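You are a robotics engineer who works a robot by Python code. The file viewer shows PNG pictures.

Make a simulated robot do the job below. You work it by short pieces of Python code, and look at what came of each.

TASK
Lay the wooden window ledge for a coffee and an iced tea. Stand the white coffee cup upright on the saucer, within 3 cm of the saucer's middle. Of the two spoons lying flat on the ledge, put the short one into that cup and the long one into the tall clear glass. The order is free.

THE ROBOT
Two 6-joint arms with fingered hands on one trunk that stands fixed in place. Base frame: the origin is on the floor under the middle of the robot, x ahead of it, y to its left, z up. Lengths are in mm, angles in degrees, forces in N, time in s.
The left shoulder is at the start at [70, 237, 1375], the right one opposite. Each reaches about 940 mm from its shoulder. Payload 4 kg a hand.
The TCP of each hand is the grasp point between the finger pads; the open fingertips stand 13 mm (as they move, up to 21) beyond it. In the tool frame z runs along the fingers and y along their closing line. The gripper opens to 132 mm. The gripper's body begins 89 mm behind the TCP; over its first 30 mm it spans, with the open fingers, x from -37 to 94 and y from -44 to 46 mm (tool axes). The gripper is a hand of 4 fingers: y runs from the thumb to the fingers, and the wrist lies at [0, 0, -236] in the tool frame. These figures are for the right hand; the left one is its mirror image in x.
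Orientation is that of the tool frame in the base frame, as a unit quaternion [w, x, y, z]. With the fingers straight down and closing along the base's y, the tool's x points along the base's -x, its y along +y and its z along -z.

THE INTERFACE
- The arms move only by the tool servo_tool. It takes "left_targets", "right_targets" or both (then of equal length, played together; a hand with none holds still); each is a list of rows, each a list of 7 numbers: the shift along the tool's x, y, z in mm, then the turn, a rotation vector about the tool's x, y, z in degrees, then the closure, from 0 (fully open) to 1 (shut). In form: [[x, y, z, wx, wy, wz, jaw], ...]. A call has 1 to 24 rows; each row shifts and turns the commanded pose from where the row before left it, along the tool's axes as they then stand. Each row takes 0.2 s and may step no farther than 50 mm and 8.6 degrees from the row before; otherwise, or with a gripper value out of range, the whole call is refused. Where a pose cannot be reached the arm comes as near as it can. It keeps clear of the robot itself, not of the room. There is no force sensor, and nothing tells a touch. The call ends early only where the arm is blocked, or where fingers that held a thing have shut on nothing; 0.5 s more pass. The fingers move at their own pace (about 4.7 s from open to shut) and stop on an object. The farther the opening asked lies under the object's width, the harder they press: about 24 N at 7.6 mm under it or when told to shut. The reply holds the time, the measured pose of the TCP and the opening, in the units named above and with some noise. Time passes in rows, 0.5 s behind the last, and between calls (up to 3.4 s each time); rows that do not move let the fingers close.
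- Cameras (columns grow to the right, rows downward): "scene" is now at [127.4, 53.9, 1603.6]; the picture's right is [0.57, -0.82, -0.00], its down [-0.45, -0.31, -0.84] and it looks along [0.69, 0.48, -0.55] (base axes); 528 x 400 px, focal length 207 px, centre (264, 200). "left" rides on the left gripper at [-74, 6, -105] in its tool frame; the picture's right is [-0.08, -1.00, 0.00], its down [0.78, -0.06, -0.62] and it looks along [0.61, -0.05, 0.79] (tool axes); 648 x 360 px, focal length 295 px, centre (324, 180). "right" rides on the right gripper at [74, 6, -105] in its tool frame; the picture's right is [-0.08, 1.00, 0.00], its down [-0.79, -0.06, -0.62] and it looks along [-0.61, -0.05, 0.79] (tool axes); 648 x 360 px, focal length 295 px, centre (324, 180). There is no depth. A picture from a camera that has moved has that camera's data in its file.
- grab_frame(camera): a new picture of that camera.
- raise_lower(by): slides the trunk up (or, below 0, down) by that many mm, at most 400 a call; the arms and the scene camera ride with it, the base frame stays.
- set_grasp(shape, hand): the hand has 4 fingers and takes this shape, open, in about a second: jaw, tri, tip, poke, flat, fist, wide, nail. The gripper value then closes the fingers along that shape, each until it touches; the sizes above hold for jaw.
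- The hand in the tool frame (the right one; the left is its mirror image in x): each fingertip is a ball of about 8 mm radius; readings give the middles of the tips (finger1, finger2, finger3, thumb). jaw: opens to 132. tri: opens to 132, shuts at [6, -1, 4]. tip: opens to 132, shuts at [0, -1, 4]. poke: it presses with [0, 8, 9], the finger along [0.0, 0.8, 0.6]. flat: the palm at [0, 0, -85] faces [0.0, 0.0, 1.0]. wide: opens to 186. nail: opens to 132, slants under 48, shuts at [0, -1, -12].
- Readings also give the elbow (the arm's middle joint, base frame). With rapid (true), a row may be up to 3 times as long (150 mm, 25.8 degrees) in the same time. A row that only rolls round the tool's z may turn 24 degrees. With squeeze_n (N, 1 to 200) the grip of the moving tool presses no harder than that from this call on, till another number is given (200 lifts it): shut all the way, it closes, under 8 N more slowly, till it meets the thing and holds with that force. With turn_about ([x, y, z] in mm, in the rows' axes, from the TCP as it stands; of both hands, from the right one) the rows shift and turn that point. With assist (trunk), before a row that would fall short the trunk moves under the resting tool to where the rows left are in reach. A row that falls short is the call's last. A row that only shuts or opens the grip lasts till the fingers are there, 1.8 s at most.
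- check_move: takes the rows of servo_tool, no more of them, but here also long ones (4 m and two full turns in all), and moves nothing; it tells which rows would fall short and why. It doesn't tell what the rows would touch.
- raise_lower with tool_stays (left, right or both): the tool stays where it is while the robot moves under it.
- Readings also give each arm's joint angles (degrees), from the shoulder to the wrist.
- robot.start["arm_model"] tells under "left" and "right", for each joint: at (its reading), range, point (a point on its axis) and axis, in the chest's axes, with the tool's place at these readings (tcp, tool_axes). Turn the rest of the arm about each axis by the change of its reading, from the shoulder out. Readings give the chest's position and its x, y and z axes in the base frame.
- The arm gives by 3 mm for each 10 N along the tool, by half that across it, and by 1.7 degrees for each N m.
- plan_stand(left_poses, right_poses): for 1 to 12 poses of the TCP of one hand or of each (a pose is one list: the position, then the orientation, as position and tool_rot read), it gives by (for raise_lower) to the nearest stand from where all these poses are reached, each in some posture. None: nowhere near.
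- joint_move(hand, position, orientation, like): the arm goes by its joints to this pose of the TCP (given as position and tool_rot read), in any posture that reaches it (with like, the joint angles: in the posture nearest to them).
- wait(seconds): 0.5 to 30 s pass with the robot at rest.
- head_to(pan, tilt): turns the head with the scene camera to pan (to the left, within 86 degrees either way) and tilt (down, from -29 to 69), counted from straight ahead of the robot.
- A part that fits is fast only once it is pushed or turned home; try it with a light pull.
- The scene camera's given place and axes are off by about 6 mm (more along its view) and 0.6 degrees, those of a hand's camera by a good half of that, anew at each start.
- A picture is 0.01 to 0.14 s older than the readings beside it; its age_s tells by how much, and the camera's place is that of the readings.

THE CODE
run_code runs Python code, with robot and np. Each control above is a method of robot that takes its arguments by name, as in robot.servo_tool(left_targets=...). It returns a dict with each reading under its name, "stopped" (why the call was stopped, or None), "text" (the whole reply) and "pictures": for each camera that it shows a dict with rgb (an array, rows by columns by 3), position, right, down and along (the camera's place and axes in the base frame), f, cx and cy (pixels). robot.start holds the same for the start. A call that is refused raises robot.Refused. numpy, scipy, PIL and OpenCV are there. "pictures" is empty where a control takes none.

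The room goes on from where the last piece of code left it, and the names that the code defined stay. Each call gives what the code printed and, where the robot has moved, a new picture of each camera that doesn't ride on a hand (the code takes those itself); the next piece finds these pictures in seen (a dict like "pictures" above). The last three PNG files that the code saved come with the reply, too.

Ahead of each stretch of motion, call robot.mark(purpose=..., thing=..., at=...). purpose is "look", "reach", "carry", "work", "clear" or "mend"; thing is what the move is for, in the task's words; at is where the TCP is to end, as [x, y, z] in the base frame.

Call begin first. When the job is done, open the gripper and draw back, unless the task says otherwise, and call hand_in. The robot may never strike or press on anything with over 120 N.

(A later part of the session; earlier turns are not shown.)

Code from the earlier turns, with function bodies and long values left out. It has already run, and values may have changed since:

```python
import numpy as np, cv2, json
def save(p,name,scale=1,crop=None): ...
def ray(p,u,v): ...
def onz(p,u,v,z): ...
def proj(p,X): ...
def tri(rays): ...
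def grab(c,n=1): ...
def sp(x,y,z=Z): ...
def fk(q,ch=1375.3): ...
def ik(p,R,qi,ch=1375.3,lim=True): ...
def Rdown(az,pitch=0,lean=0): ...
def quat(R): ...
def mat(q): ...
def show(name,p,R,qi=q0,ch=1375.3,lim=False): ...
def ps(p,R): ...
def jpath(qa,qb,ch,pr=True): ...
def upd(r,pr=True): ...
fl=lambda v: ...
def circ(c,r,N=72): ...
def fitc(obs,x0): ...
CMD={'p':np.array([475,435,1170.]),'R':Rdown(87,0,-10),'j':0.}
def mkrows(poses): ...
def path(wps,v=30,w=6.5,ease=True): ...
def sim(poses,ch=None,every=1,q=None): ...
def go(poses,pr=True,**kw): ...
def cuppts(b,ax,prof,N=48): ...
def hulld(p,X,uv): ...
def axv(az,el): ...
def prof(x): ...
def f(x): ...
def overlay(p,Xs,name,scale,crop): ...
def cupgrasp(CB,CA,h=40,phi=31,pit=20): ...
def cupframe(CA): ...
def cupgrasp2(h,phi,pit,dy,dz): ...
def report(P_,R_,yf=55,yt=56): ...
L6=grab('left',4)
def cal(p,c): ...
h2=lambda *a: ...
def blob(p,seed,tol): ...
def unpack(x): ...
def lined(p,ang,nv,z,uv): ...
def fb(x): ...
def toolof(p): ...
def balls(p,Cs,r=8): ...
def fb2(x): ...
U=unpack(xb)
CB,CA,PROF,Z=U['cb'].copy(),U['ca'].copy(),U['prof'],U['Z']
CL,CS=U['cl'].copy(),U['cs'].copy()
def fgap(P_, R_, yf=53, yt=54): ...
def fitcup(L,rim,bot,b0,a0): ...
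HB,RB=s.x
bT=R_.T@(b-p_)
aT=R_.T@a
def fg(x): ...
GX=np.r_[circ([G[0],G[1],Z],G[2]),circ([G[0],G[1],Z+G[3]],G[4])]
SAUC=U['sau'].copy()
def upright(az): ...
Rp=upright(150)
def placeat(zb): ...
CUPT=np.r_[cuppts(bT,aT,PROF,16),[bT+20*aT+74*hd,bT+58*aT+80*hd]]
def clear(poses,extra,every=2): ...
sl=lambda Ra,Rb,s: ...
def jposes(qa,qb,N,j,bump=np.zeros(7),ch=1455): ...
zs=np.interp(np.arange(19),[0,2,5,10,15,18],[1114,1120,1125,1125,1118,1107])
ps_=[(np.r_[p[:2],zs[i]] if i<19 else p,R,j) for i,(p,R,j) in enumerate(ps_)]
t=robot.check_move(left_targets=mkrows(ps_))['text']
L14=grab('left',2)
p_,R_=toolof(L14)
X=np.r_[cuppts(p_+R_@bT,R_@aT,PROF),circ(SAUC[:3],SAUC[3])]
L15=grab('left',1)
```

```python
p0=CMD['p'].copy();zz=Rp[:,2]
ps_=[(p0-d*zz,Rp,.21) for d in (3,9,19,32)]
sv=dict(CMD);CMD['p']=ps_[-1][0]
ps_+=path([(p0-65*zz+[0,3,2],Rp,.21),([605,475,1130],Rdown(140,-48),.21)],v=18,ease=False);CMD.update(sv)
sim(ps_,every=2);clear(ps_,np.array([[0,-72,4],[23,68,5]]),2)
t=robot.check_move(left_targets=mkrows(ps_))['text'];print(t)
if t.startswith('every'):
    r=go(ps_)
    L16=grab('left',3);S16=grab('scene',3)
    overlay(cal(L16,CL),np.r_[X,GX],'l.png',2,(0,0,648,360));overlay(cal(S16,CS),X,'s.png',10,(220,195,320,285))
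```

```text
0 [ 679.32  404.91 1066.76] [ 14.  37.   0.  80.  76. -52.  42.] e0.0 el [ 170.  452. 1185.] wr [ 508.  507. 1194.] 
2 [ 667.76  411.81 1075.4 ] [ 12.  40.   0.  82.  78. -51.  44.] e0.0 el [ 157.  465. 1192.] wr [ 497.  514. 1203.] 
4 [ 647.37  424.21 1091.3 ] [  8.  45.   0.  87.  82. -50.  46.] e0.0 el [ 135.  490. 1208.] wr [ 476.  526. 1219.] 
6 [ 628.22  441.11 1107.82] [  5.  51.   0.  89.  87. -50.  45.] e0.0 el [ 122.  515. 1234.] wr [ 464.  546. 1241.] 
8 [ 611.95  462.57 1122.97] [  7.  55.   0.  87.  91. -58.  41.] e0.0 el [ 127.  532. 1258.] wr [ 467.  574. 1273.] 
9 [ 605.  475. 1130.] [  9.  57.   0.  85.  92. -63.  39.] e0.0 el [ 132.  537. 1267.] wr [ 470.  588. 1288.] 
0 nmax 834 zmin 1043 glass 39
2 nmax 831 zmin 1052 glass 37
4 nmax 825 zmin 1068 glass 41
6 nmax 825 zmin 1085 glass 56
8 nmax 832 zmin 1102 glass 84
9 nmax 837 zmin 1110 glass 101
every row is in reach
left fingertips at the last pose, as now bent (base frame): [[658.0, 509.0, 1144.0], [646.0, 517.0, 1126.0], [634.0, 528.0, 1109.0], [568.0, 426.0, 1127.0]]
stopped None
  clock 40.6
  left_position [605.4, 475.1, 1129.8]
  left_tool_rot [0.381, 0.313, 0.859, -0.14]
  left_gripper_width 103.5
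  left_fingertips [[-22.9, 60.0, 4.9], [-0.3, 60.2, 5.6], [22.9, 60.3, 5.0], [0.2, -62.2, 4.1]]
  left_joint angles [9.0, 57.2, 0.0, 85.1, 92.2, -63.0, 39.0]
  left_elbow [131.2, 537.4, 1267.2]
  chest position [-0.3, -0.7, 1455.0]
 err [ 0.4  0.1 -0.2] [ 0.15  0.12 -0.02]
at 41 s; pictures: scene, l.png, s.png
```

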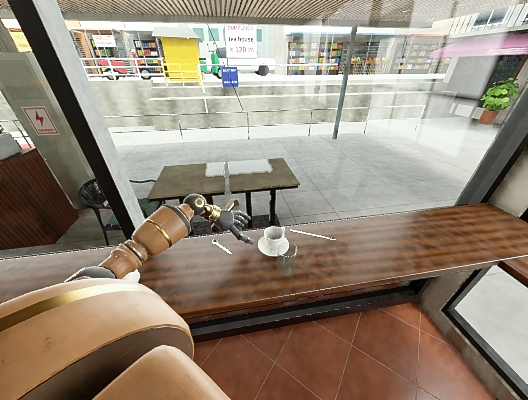

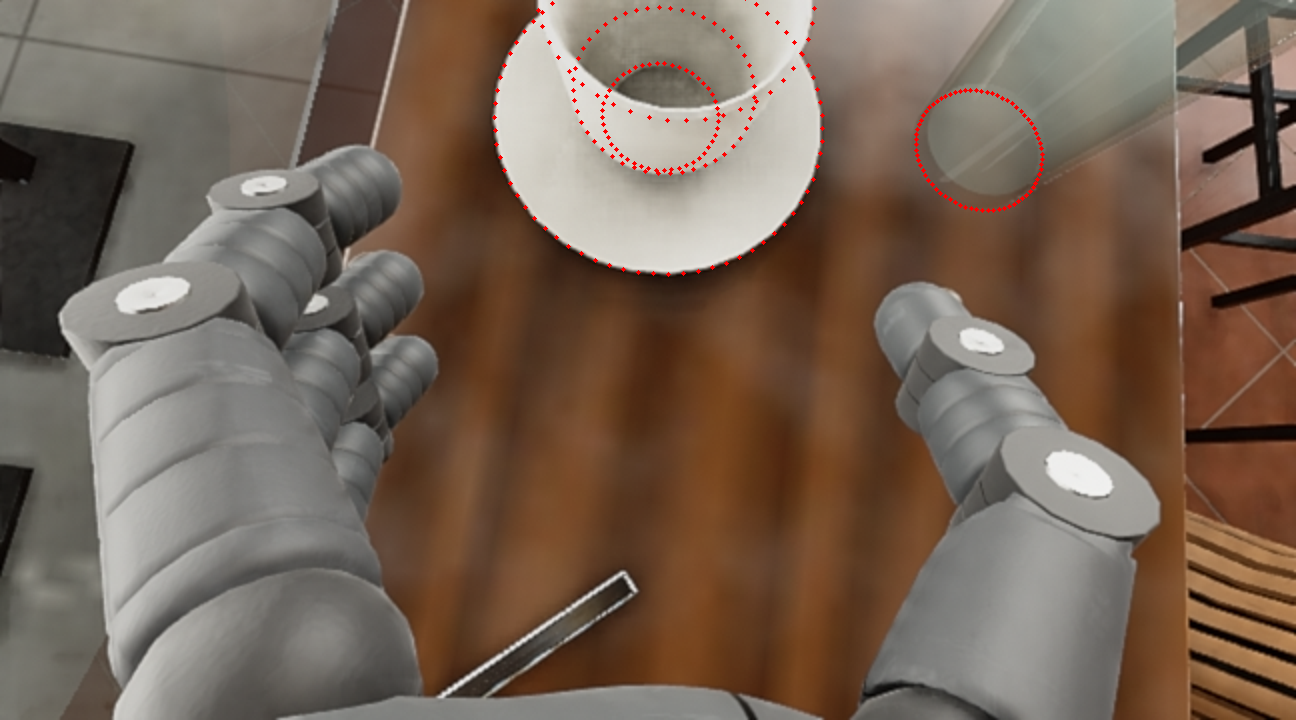

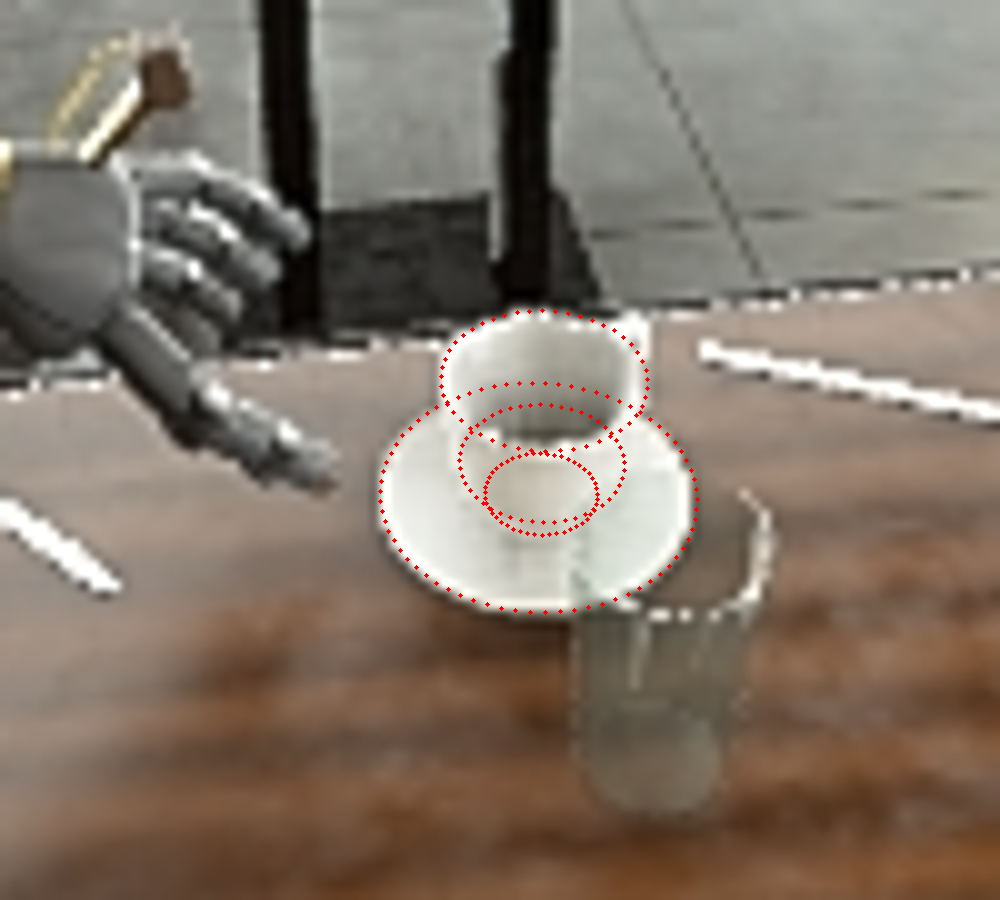

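```python
c16=cal(L16,CL)
print('handle',[onz(c16,u/2,v/2,Z+3) for u,v in [(625,571),(638,592),(440,695),(487,695)]])
SE=U['pts']['se'].copy();SB=U['pts']['sb'].copy();sd=(SB-SE)*[1,1,0];sd/=np.linalg.norm(sd);saz=np.degrees(np.arctan2(sd[1],sd[0]))
gp=SE+33*sd;print(gp,saz)
robot.mark(purpose='reach',thing='short spoon',at=[gp[0],gp[1],1017])
r=upd(robot.set_grasp(shape='nail',hand='left'));CMD['j']=0.82
Rs_=Rdown(saz)
ps_=path([([565,520,1112],Rdown(105,-16),.82),([gp[0],gp[1],1060],Rs_,.82)],v=20,w=6)
sim(ps_,every=3);clear(ps_,np.array([[0,-85,13],[30,111,0],[-30,111,0]]),3)
t=robot.check_move(left_targets=mkrows(ps_))['text'];print(t)
if t.startswith('every'):
    r=go(ps_)
    L17=grab('left',1);S17=grab('scene',1)
    save(L17,'l.png',2);save(S17,'s.png',8,(180,190,310,290))
```

```text
handle [array([ 549.06,  521.77, 1021.79]), array([ 539.93,  522.46, 1021.79]), array([ 555.85,  600.85, 1021.79]), array([ 545.35,  587.6 , 1021.79])]
[ 547.3   553.89 1021.34] 85.3837205643131
stopped None
  clock 41.5
  left_position [605.3, 474.9, 1129.9]
  left_tool_rot [0.381, 0.312, 0.859, -0.14]
  left_gripper_width 130.4
  left_fingertips [[-22.9, 98.3, -8.4], [-0.1, 75.5, 5.0], [22.6, 100.9, -11.3], [-0.4, -73.9, 4.0]]
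  left_joint angles [9.0, 57.2, 0.0, 85.2, 92.2, -62.9, 39.1]
  left_elbow [131.2, 537.4, 1267.2]
  chest position [-0.5, -0.8, 1455.0]
0 [ 602.38  477.01 1129.93] [ 11.  57.   0.  84.  91. -66.  38.] e0.0 el [ 137.  535. 1267.] wr [ 475.  590. 1294.] 
3 [ 587.38  491.09 1126.58] [ 20.  53.   0.  79.  80. -85.  28.] e0.0 el [ 173.  522. 1262.] wr [ 502.  596. 1320.] 
6 [ 573.51  507.93 1118.91] [  28.   48.    0.   75.   66. -100.   16.] e0.0 el [ 209.  503. 1257.] wr [ 531.  591. 1336.] 
9 [ 560.69  526.92 1105.39] [  31.   44.    0.   73.   52. -108.    2.] e0.0 el [ 230.  486. 1251.] wr [ 550.  576. 1336.] 
12 [ 549.12  549.81 1067.39] [  28.   42.    0.   74.   40. -106.  -13.] e0.0 el [ 223.  476. 1234.] wr [ 548.  557. 1304.] 
13 [ 547.3   553.89 1060.  ] [  27.   41.    0.   75.   38. -105.  -15.] e0.0 el [ 220.  474. 1231.] wr [ 547.  554. 1296.] 
0 nmax 875 zmin 1109 glass 93
3 nmax 877 zmin 1112 glass 131
6 nmax 878 zmin 1104 glass 173
9 nmax 877 zmin 1092 glass 198
12 nmax 874 zmin 1054 glass 189
13 nmax 873 zmin 1047 glass 137
every row is in reach
left fingertips at the last pose, as now bent (base frame): [[643.0, 523.0, 1068.0], [622.0, 548.0, 1055.0], [650.0, 569.0, 1071.0], [474.0, 560.0, 1056.0]]
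stopped None
  clock 45.5
  left_position [546.7, 552.5, 1060.1]
  left_tool_rot [0.002, 0.735, 0.678, 0.0]
  left_gripper_width 23.1
  left_fingertips [[-22.9, 99.3, -10.1], [0.1, 19.8, -11.6], [22.7, 102.1, -11.8], [-0.3, -21.3, -12.0]]
  left_joint angles [27.1, 41.5, 0.0, 74.7, 37.8, -105.2, -14.8]
  left_elbow [221.4, 474.9, 1231.9]
  chest position [-2.6, 0.2, 1454.5]
 err [-0.6  -1.39  0.1 ] [-0.17 -0.16  0.  ]
at 45 s; pictures: scene, l.png, s.png
```

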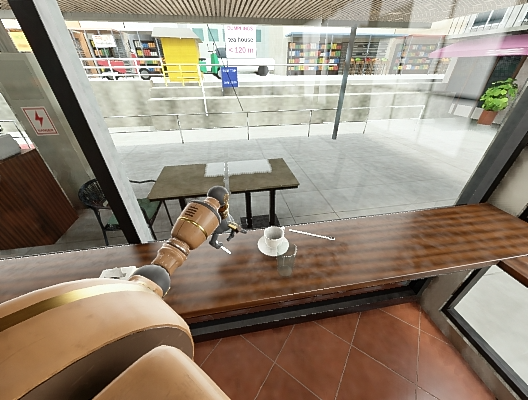

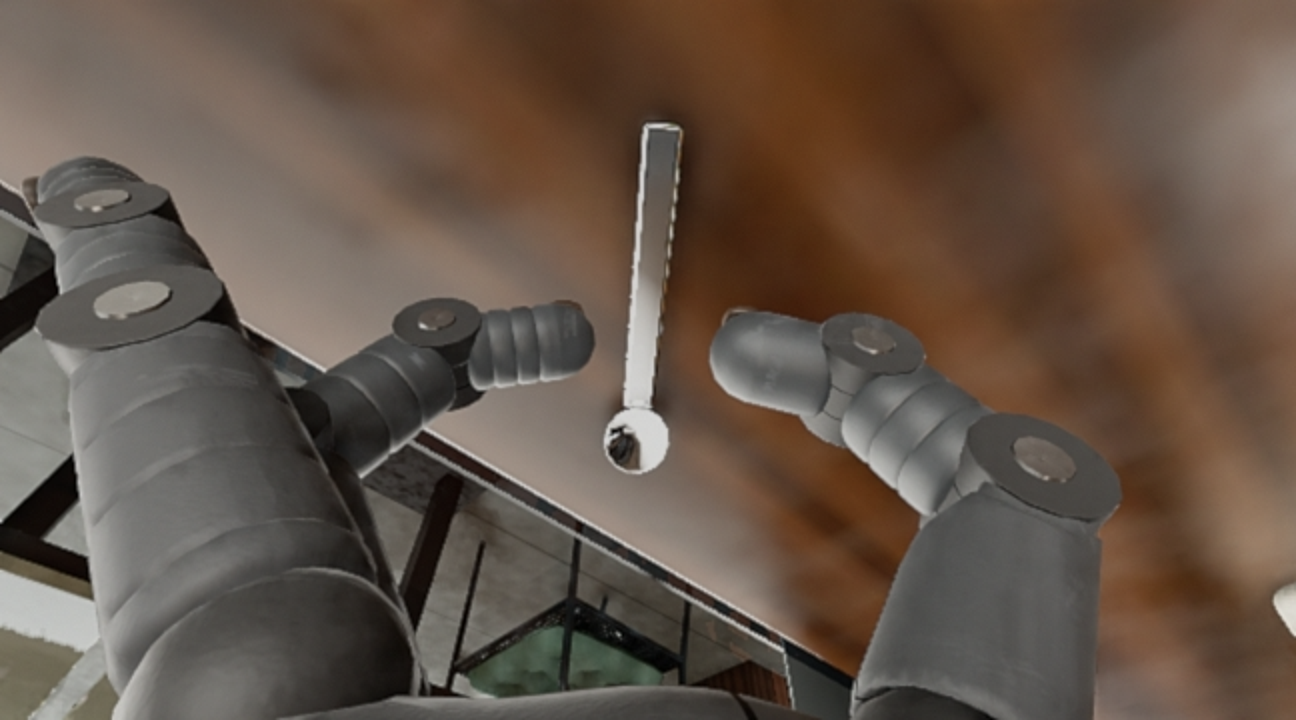

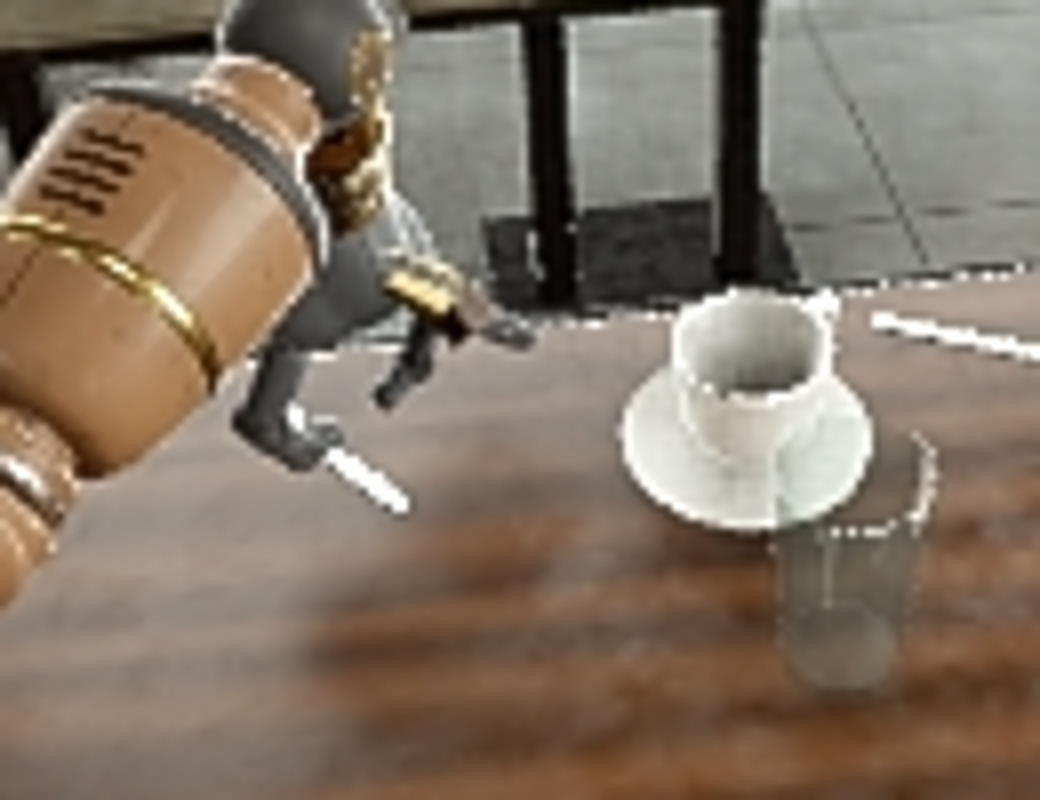

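```python
L17=grab('left',6);c17=cal(L17,CL);p_,R_=toolof(L17)
print(p_,[onz(c17,u/2,v/2,Z+3) for u,v in [(643,123),(683,125),(624,404),(654,406)]])
print('end',tri([ray(c17,663/2,123/2),ray(c16,632/2,581/2),ray(cal(L6,CL),590/2,269/2)]))
save(L17,'l.png',7,(190,130,400,250))
T=np.array([[0.1,19.8,-11.6],[-0.3,-21.3,-12]])@R_.T+p_
overlay(c17,balls(c17,T),'l2.png',7,(190,130,400,250))
save(L17,'l3.png',10,(290,50,370,150))
```

```text
[ 547.97  551.08 1061.38] [array([ 549.71,  521.22, 1021.79]), array([ 539.95,  521.76, 1021.79]), array([ 557.43,  613.36, 1021.79]), array([ 547.24,  614.31, 1021.79])]
end (array([ 544.47,  521.78, 1020.52]), [np.float64(0.38106851808735515), np.float64(0.25631127391512887), np.float64(0.18747875000782563)])
at 45 s; pictures: l.png, l2.png, l3.png
```

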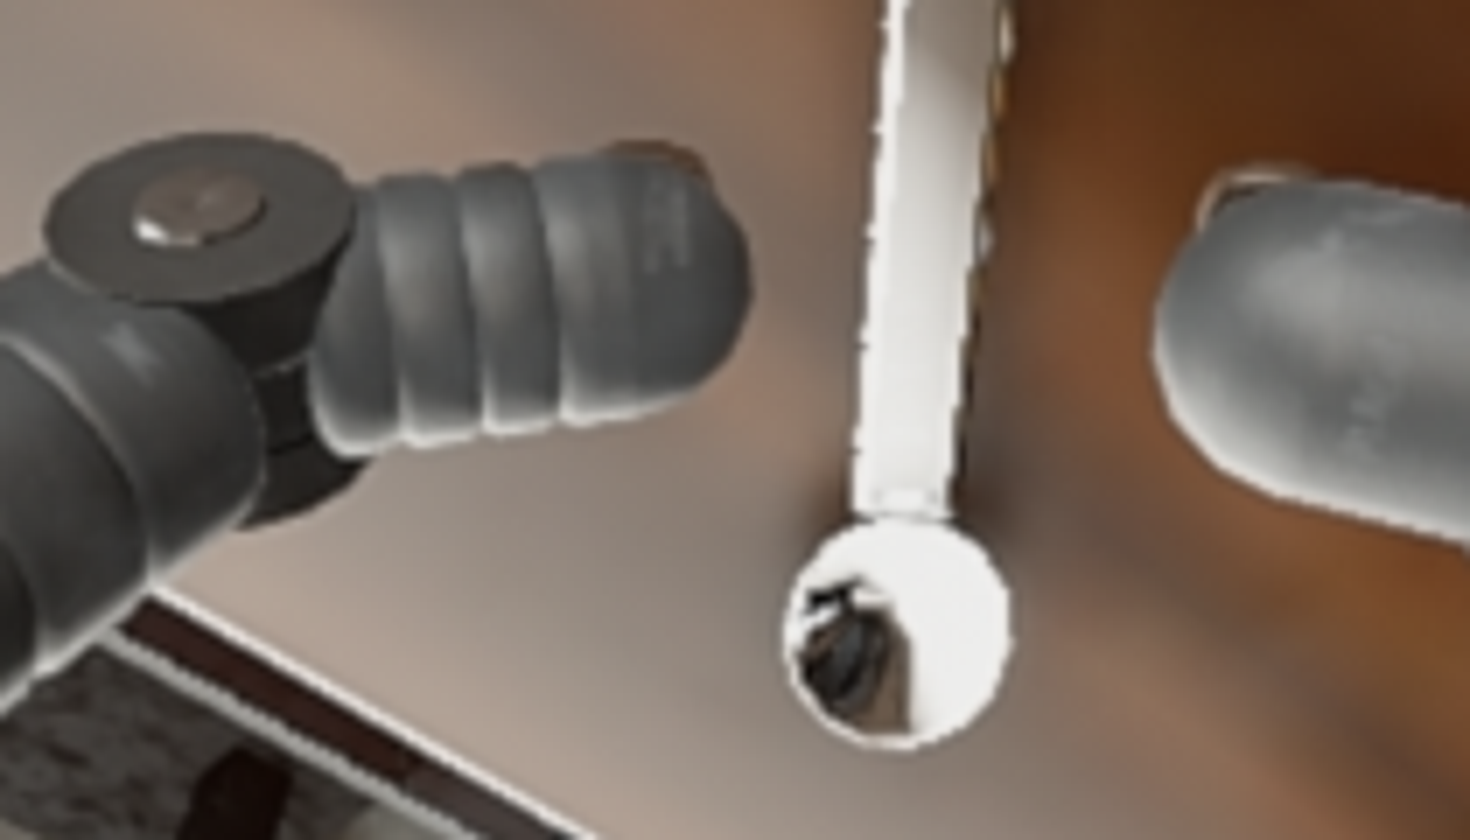

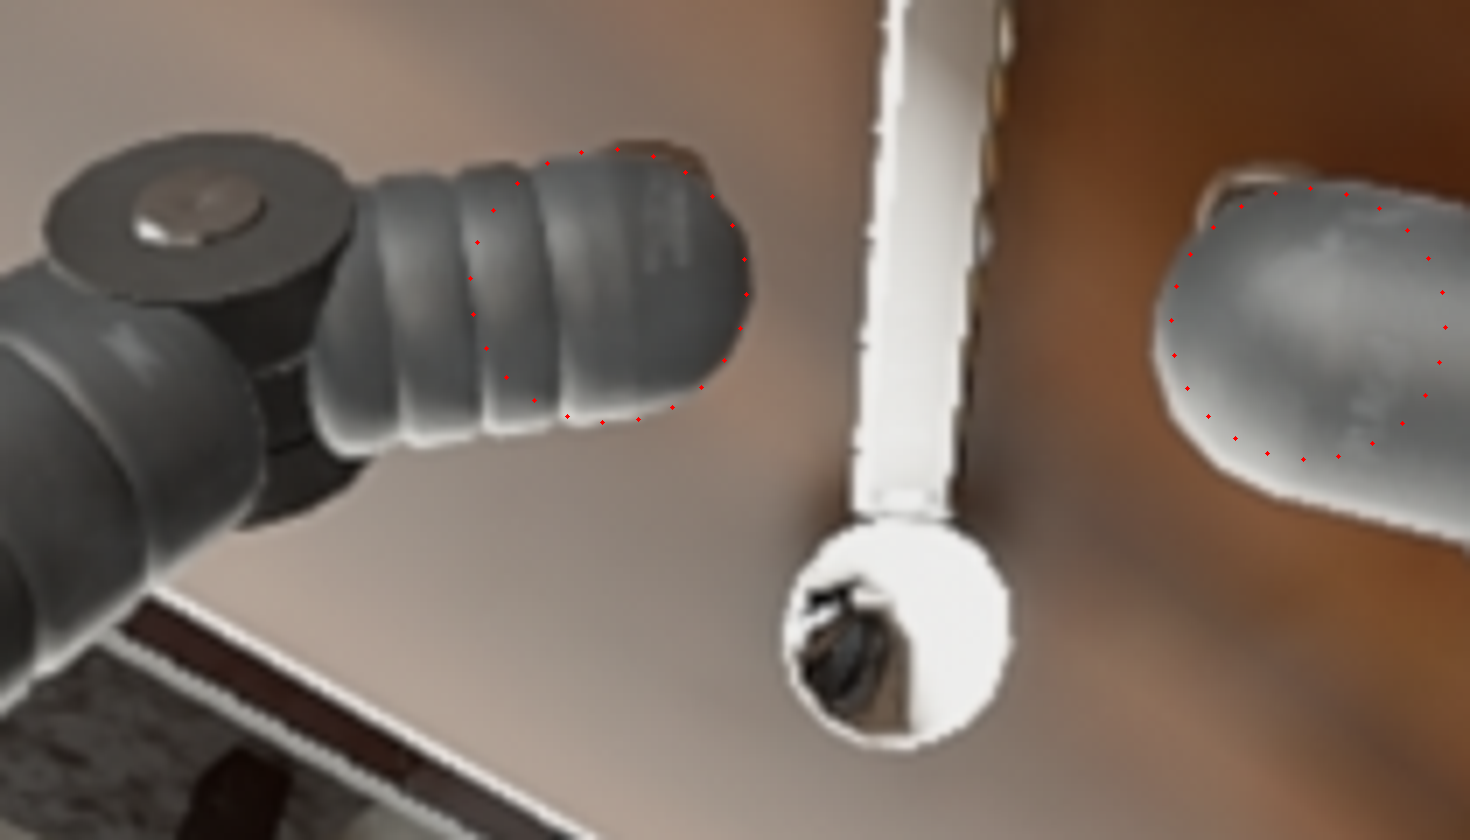

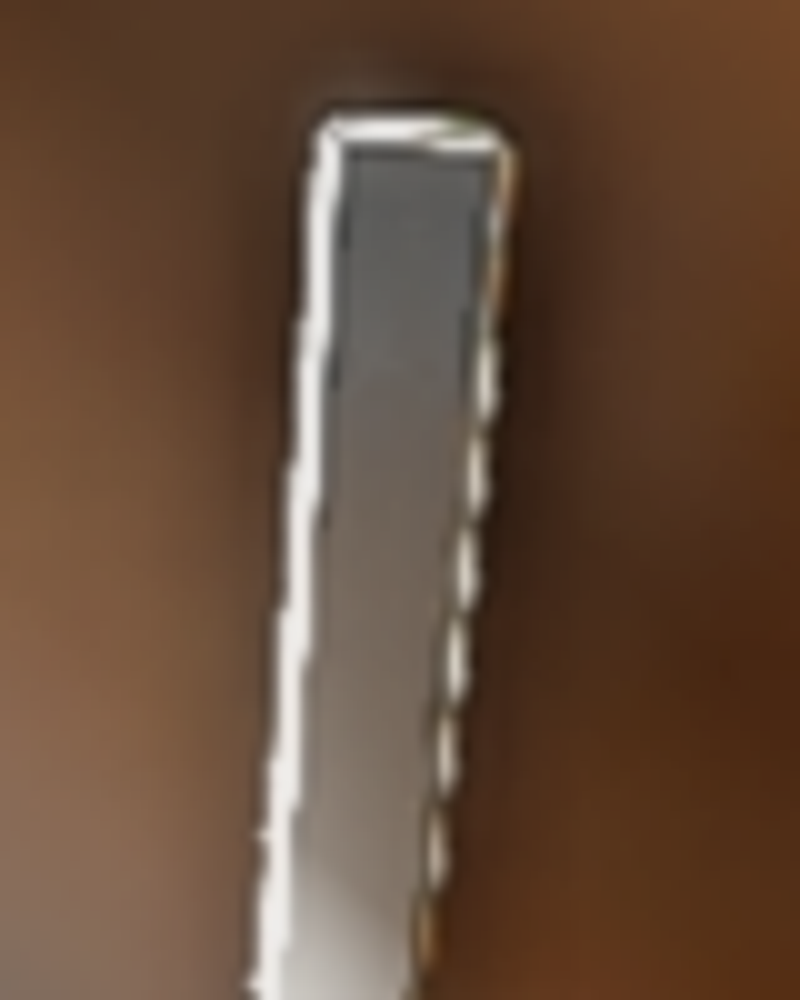

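```python
Rs2=Rdown(85.3,0,-1.0)
gx,gy=548.0,554.0
r=go([(np.array([gx,gy,z]),Rs2,.82) for z in (1052,1040,1030,1023,1019,1016.5,1015)])
L18=grab('left',2);save(L18,'l.png',2);print(toolof(L18)[0])
```

```text
stopped None
  clock 47.1
  left_position [547.9, 553.6, 1016.5]
  left_tool_rot [0.005, 0.734, 0.679, 0.004]
  left_gripper_width 23.3
  left_fingertips [[-22.9, 99.3, -10.1], [0.1, 19.8, -11.6], [22.7, 102.1, -11.8], [-0.2, -21.4, -12.7]]
  left_joint angles [25.3, 39.5, 0.0, 70.8, 36.1, -99.4, -16.7]
  left_elbow [217.5, 465.4, 1219.9]
  chest position [0.1, -0.8, 1453.7]
 err [-0.1 -0.4  1.5] [ 0.27 -0.05 -0.24]
[ 547.82  552.08 1016.18]
at 47 s; pictures: scene, l.png
```

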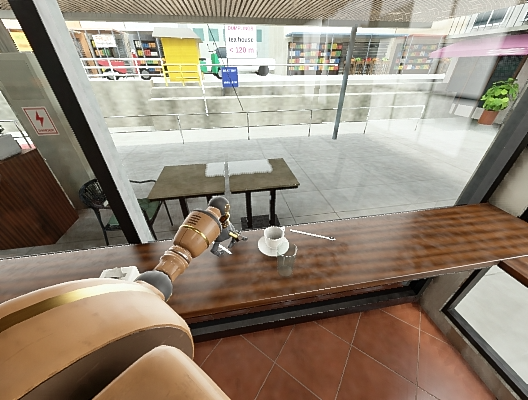

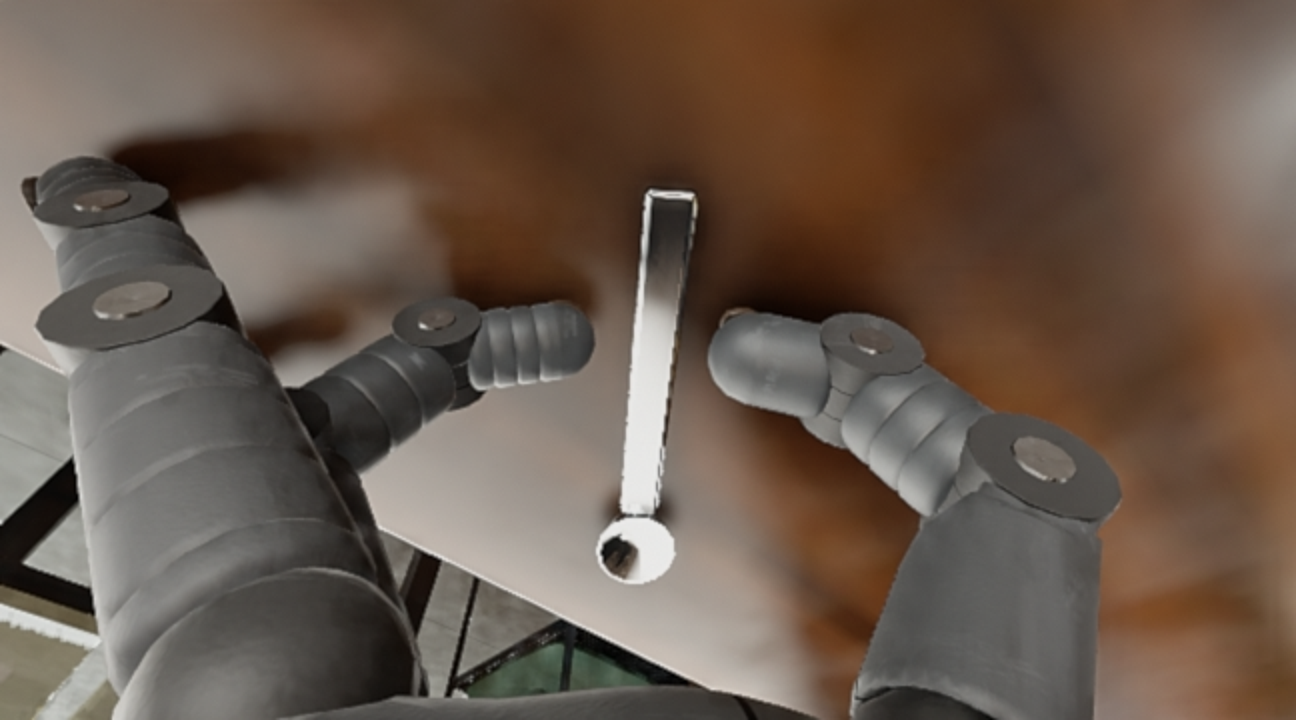

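```python
Rs2=Rdown(85.3,0,0.0);p=np.array([gx-.5,gy,1014.7])
r=go([(p,Rs2,.82),(p,Rs2,1.0)],squeeze_n=5)
L19=grab('left',1);save(L19,'l.png',4,(170,70,490,320))
```

```text
stopped None
  clock 49.0
  left_position [547.5, 552.7, 1017.4]
  left_tool_rot [0.004, 0.734, 0.679, 0.004]
  left_gripper_width 4.9
  left_fingertips [[-22.6, 97.7, -7.6], [0.0, 9.4, -10.8], [23.6, 97.2, -8.7], [-0.3, -12.8, -12.7]]
  left_joint angles [25.5, 39.3, 0.0, 70.8, 35.7, -99.6, -16.7]
  left_elbow [216.7, 462.9, 1219.2]
  chest position [0.4, -0.8, 1453.6]
 err [ 0.  -1.3  2.7] [-0.65  0.03 -0.24]
at 49 s; pictures: scene, l.png
```

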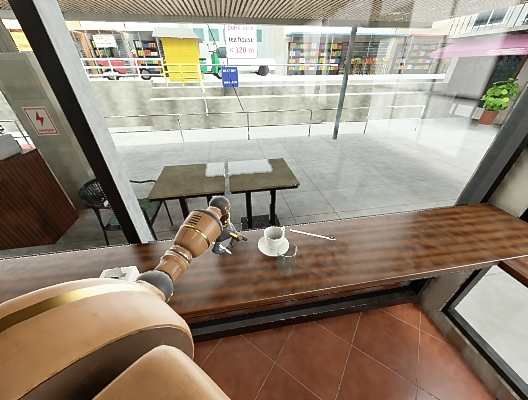

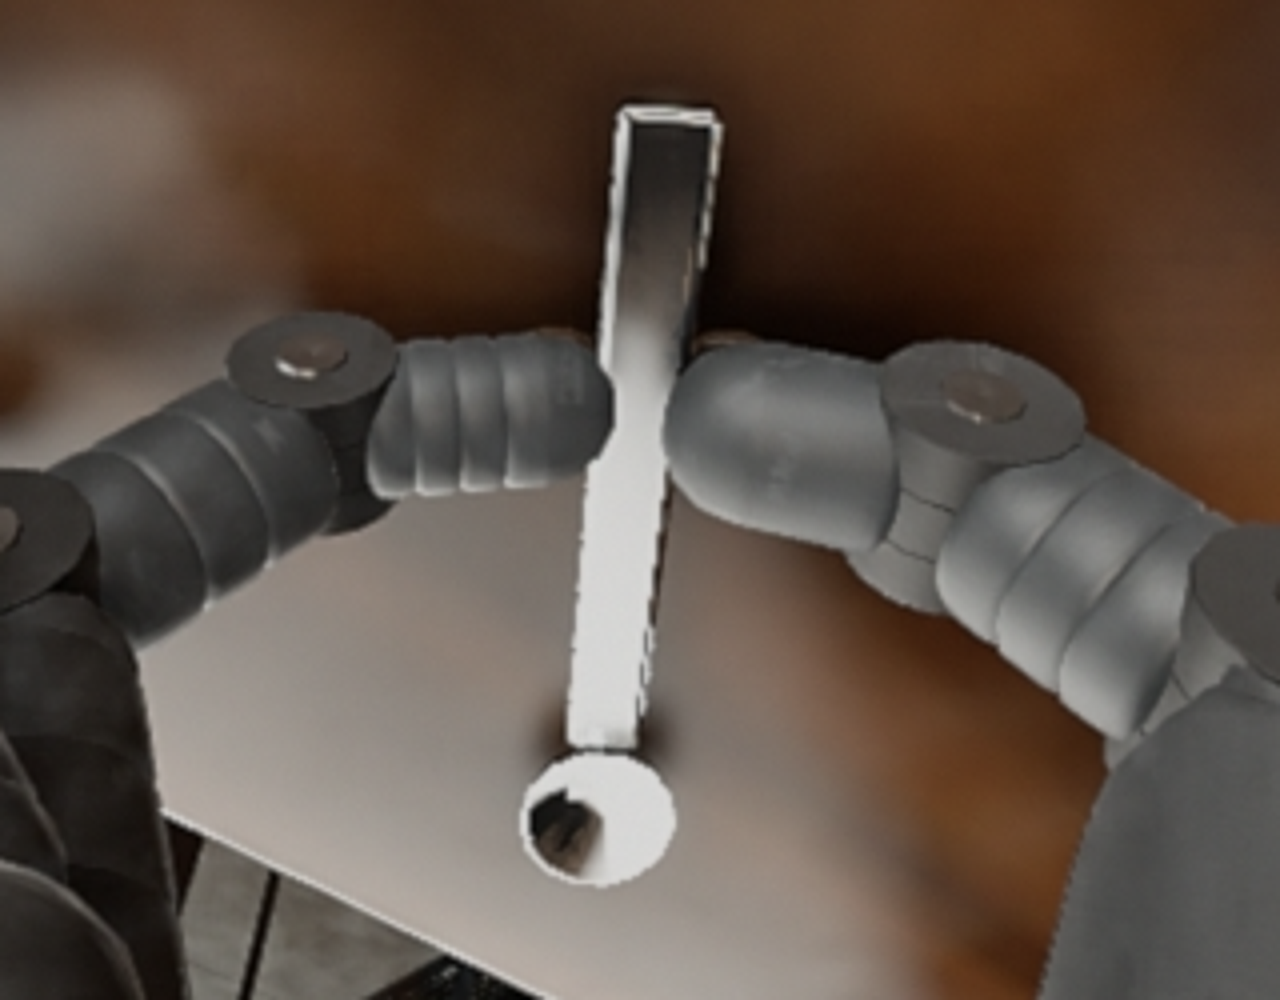

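```python
robot.mark(purpose='carry',thing='short spoon',at=[672,408,1120])
r=go([(np.array([gx-.5,gy,z]),Rs2,1.0) for z in (1019,1026,1034,1042)])
L20=grab('left',1);save(L20,'l.png',4,(170,70,490,320));S20=grab('scene',1);save(S20,'s.png',12,(190,210,270,280))
```

```text
stopped None
  clock 50.2
  left_position [546.9, 553.4, 1041.7]
  left_tool_rot [0.001, 0.735, 0.679, -0.001]
  left_gripper_width 3.8
  left_fingertips [[-24.4, 91.5, -2.8], [0.0, 9.4, -10.8], [23.1, 91.7, -3.7], [-0.3, -12.8, -12.7]]
  left_joint angles [26.4, 40.5, 0.0, 73.1, 36.8, -103.2, -15.7]
  left_elbow [218.2, 471.4, 1227.5]
  chest position [0.4, -0.4, 1454.9]
 err [-0.6 -0.6 -0.3] [-0.01 -0.16 -0.16]
at 50 s; pictures: scene, l.png, s.png
```

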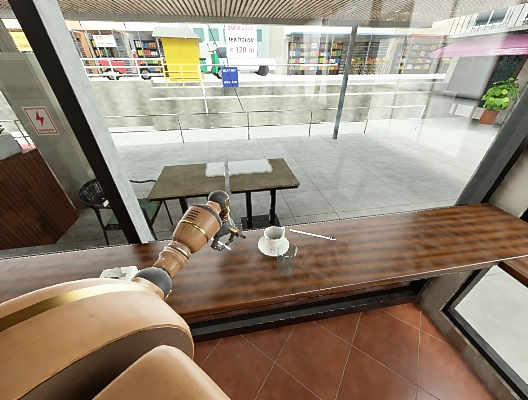

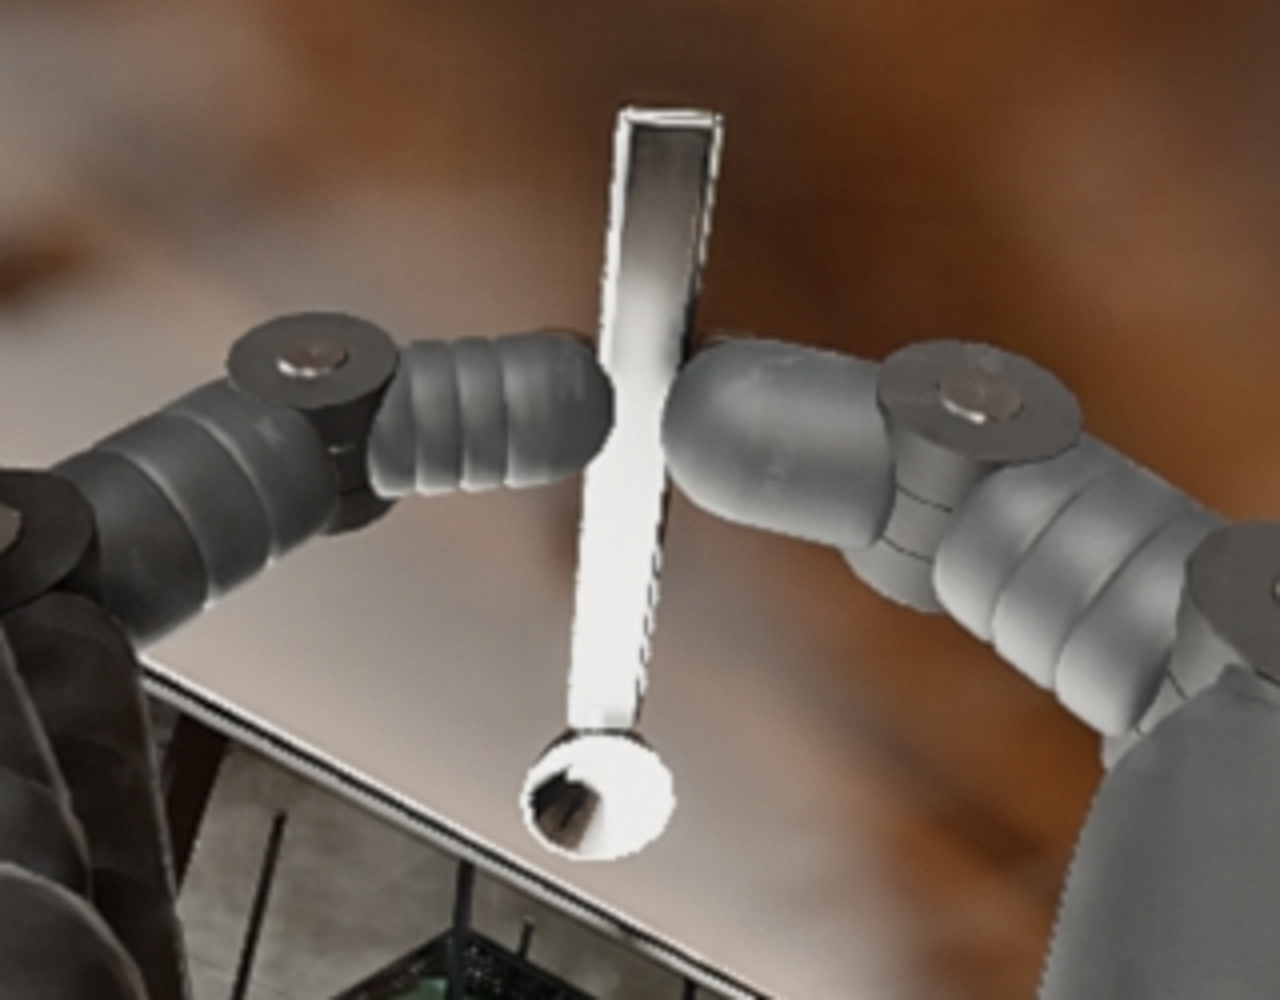

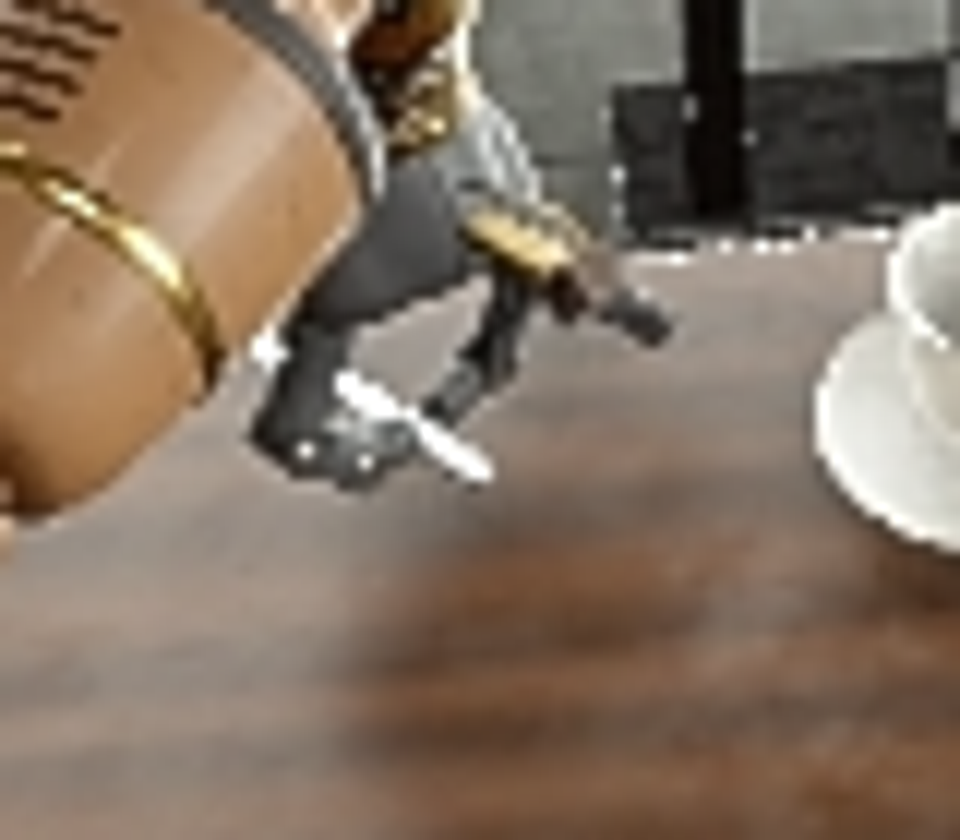

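```python
c20=cal(L20,CL);p_,R_=toolof(L20)
def intool(L,u,v,y=-1.5):
    p_,R_=toolof(L);o,d=ray(cal(L,CL),u,v);return R_.T@(o-p_),R_.T@d
def atdist(L,u,v,c,r,far=True):
    o,d=intool(L,u,v);b=(o-c)@d;D=b*b-((o-c)@(o-c)-r*r);return o+d*(-b+(1 if far else -1)*np.sqrt(max(D,0)))
o,d=intool(L19,170+597/4,70+886/4);tip0=o+d*(-10.5-o[2])/d[2];gc=np.array([0,-1.5,-3.5]);rt=np.linalg.norm(tip0-gc)
tipT=atdist(L20,170+597/4,70+861/4,gc,rt);print(tip0,tipT)
CUPC=np.array([689.3,397.3,1026.5])
Ri=Rdown(115,-53)
def tipat(off,h,R=None): 
    R=Ri if R is None else R
    return CUPC+off*axv(115,0)+[0,0,h]-R@tipT
print(tipat(17,8),tipat(8,90))
ps_=path([([552,545,1085],Rdown(88,-14),1),([600,480,1165],Rdown(102,-42),1),(tipat(14,100),Ri,1),(tipat(8,85),Ri,1)],v=20,w=5)
sim(ps_,every=2);clear(ps_,np.array([tipT,[30,105,5],[-30,105,5]]),2)
for p,R,j in ps_[::2]: T=p+R@tipT;print(T,round(np.hypot(*(T-CUPC)[:2])))
t=robot.check_move(left_targets=mkrows(ps_+[(tipat(17,8),Ri,1)]))['text'];print(t)
```

```text
[ 89.83  -2.73 -10.5 ] [90.03 -2.67 -6.19]
[ 709.52  360.25 1102.68] [ 713.32  352.1  1184.68]
0 [ 547.68  553.33 1049.57] [  28.   41.    0.   72.   39. -104.  -16.] e0.0 el [ 222.  473. 1231.] wr [ 548.  563. 1286.] 
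2 [ 550.94  546.97 1078.69] [  32.   43.    0.   67.   49. -108.  -15.] e0.0 el [ 234.  483. 1251.] wr [ 553.  595. 1310.] 
4 [ 558.34  535.08 1106.91] [  35.   45.    0.   63.   57. -109.  -12.] e0.0 el [ 242.  489. 1266.] wr [ 554.  618. 1328.] 
6 [ 572.86  515.07 1135.47] [  39.   45.    0.   60.   65. -110.   -7.] e0.0 el [ 252.  490. 1276.] wr [ 558.  630. 1342.] 
8 [ 591.1   491.28 1158.16] [  41.   44.    0.   57.   73. -109.   -1.] e0.0 el [ 261.  487. 1282.] wr [ 565.  634. 1345.] 
10 [ 611.48  466.56 1170.65] [  42.   43.    0.   57.   77. -107.    4.] e0.0 el [ 268.  480. 1280.] wr [ 573.  624. 1343.] 
12 [ 640.24  436.11 1180.44] [  44.   39.    0.   57.   76. -104.    9.] e0.0 el [ 283.  465. 1276.] wr [ 591.  598. 1345.] 
14 [ 671.63  403.81 1188.25] [  46.   36.    0.   57.   75. -101.   12.] e0.0 el [ 300.  445. 1274.] wr [ 612.  570. 1345.] 
16 [ 698.06  374.99 1193.26] [ 47.  32.   0.  56.  74. -97.  16.] e0.0 el [ 312.  429. 1272.] wr [ 627.  544. 1342.] 
18 [ 712.02  355.1  1190.92] [ 46.  31.   0.  57.  74. -93.  18.] e0.0 el [ 314.  419. 1264.] wr [ 632.  526. 1333.] 
19 [ 713.32  352.1  1179.68] [ 46.  30.   0.  56.  74. -93.  17.] e0.0 el [ 314.  416. 1261.] wr [ 634.  523. 1322.] 
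0 nmax 870 zmin 1043 glass 141
2 nmax 872 zmin 1066 glass 198
4 nmax 888 zmin 1081 glass 196
6 nmax 898 zmin 1097 glass 191
8 nmax 903 zmin 1108 glass 226
10 nmax 901 zmin 1113 glass 212
12 nmax 895 zmin 1120 glass 179
14 nmax 889 zmin 1125 glass 149
16 nmax 881 zmin 1127 glass 128
18 nmax 870 zmin 1123 glass 115
19 nmax 869 zmin 1112 glass 113
[ 551.69  643.49 1052.04] 282
[ 552.06  636.39 1066.3 ] 276
[ 554.    621.44 1080.95] 262
[ 562.76  596.02 1096.81] 236
[ 575.88  564.58 1107.7 ] 202
[ 592.66  533.76 1113.38] 167
[ 618.84  499.8  1120.14] 124
[ 647.89  463.74 1125.05] 78
[ 672.21  430.92 1127.28] 38
[ 684.62  407.55 1122.75] 11
every row is in reach
left fingertips at the last pose, as now bent (base frame): [[798.0, 389.0, 1122.0], [714.0, 372.0, 1109.0], [786.0, 414.0, 1085.0], [693.0, 364.0, 1110.0]]
at 50 s; pictures: scene
```

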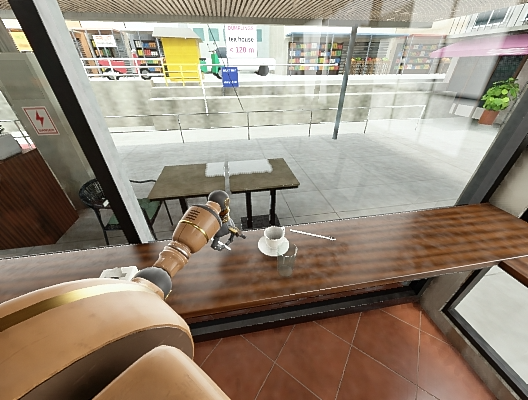

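```python
Ri=Rdown(117,-58)
ps_=path([([551,543,1085],Rdown(88,-14),1),([598,478,1165],Rdown(103,-43),1),(tipat(14,98),Ri,1),(tipat(10,82),Ri,1)],v=20,w=5)
sim(ps_,every=5);clear(ps_,np.array([tipT,[30,105,5],[-30,105,5]]),4)
t=robot.check_move(left_targets=mkrows(ps_+[(tipat(17,8),Ri,1)]))['text'];print(t)
if t.startswith('every'):
    r=go(ps_)
    L21=grab('left',2);S21=grab('scene',2);p_,R_=toolof(L21)
    X=np.r_[cuppts(CUPC,np.array([0,0,1.]),[PROF[2],(HB,RB)]),[p_+R_@tipT]]
    overlay(cal(L21,CL),X,'l.png',2,(0,0,648,360));overlay(cal(S21,CS),X,'s.png',10,(225,185,325,275))
```

```text
0 [ 547.64  552.85 1049.65] [  27.   41.    0.   72.   39. -104.  -16.] e0.0 el [ 222.  473. 1231.] wr [ 548.  563. 1286.] 
5 [ 562.45  523.9  1120.08] [  36.   45.    0.   63.   62. -110.   -9.] e0.0 el [ 243.  492. 1270.] wr [ 553.  623. 1334.] 
10 [ 606.49  468.24 1169.69] [  40.   44.    0.   58.   79. -106.    5.] e0.0 el [ 260.  485. 1277.] wr [ 565.  628. 1339.] 
15 [ 685.3   391.28 1193.36] [ 45.  35.   0.  57.  79. -96.  14.] e0.0 el [ 298.  443. 1269.] wr [ 612.  566. 1335.] 
19 [ 711.49  360.39 1181.57] [ 43.  32.   0.  57.  80. -89.  17.] e0.0 el [ 301.  426. 1255.] wr [ 620.  539. 1307.] 
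0 nmax 869 zmin 1044 glass 140
4 nmax 885 zmin 1080 glass 193
8 nmax 900 zmin 1105 glass 225
12 nmax 893 zmin 1118 glass 178
16 nmax 880 zmin 1126 glass 127
19 nmax 870 zmin 1108 glass 114
every row is in reach
left fingertips at the last pose, as now bent (base frame): [[795.0, 400.0, 1128.0], [712.0, 379.0, 1113.0], [784.0, 422.0, 1089.0], [692.0, 371.0, 1114.0]]
stopped None
  clock 54.6
  left_position [712.2, 361.2, 1182.6]
  left_tool_rot [0.416, 0.457, 0.745, -0.252]
  left_gripper_width 3.8
  left_fingertips [[-24.4, 91.5, -2.8], [0.0, 9.4, -10.8], [23.1, 91.7, -3.7], [0.4, -13.6, -11.9]]
  left_joint angles [42.8, 32.1, 0.0, 57.3, 80.4, -88.8, 16.6]
  left_elbow [297.9, 427.3, 1252.0]
  chest position [0.6, -0.5, 1455.0]
 err [0.71 0.81 1.03] [-0.23 -0.19  0.18]
at 55 s; pictures: scene, l.png, s.png
```

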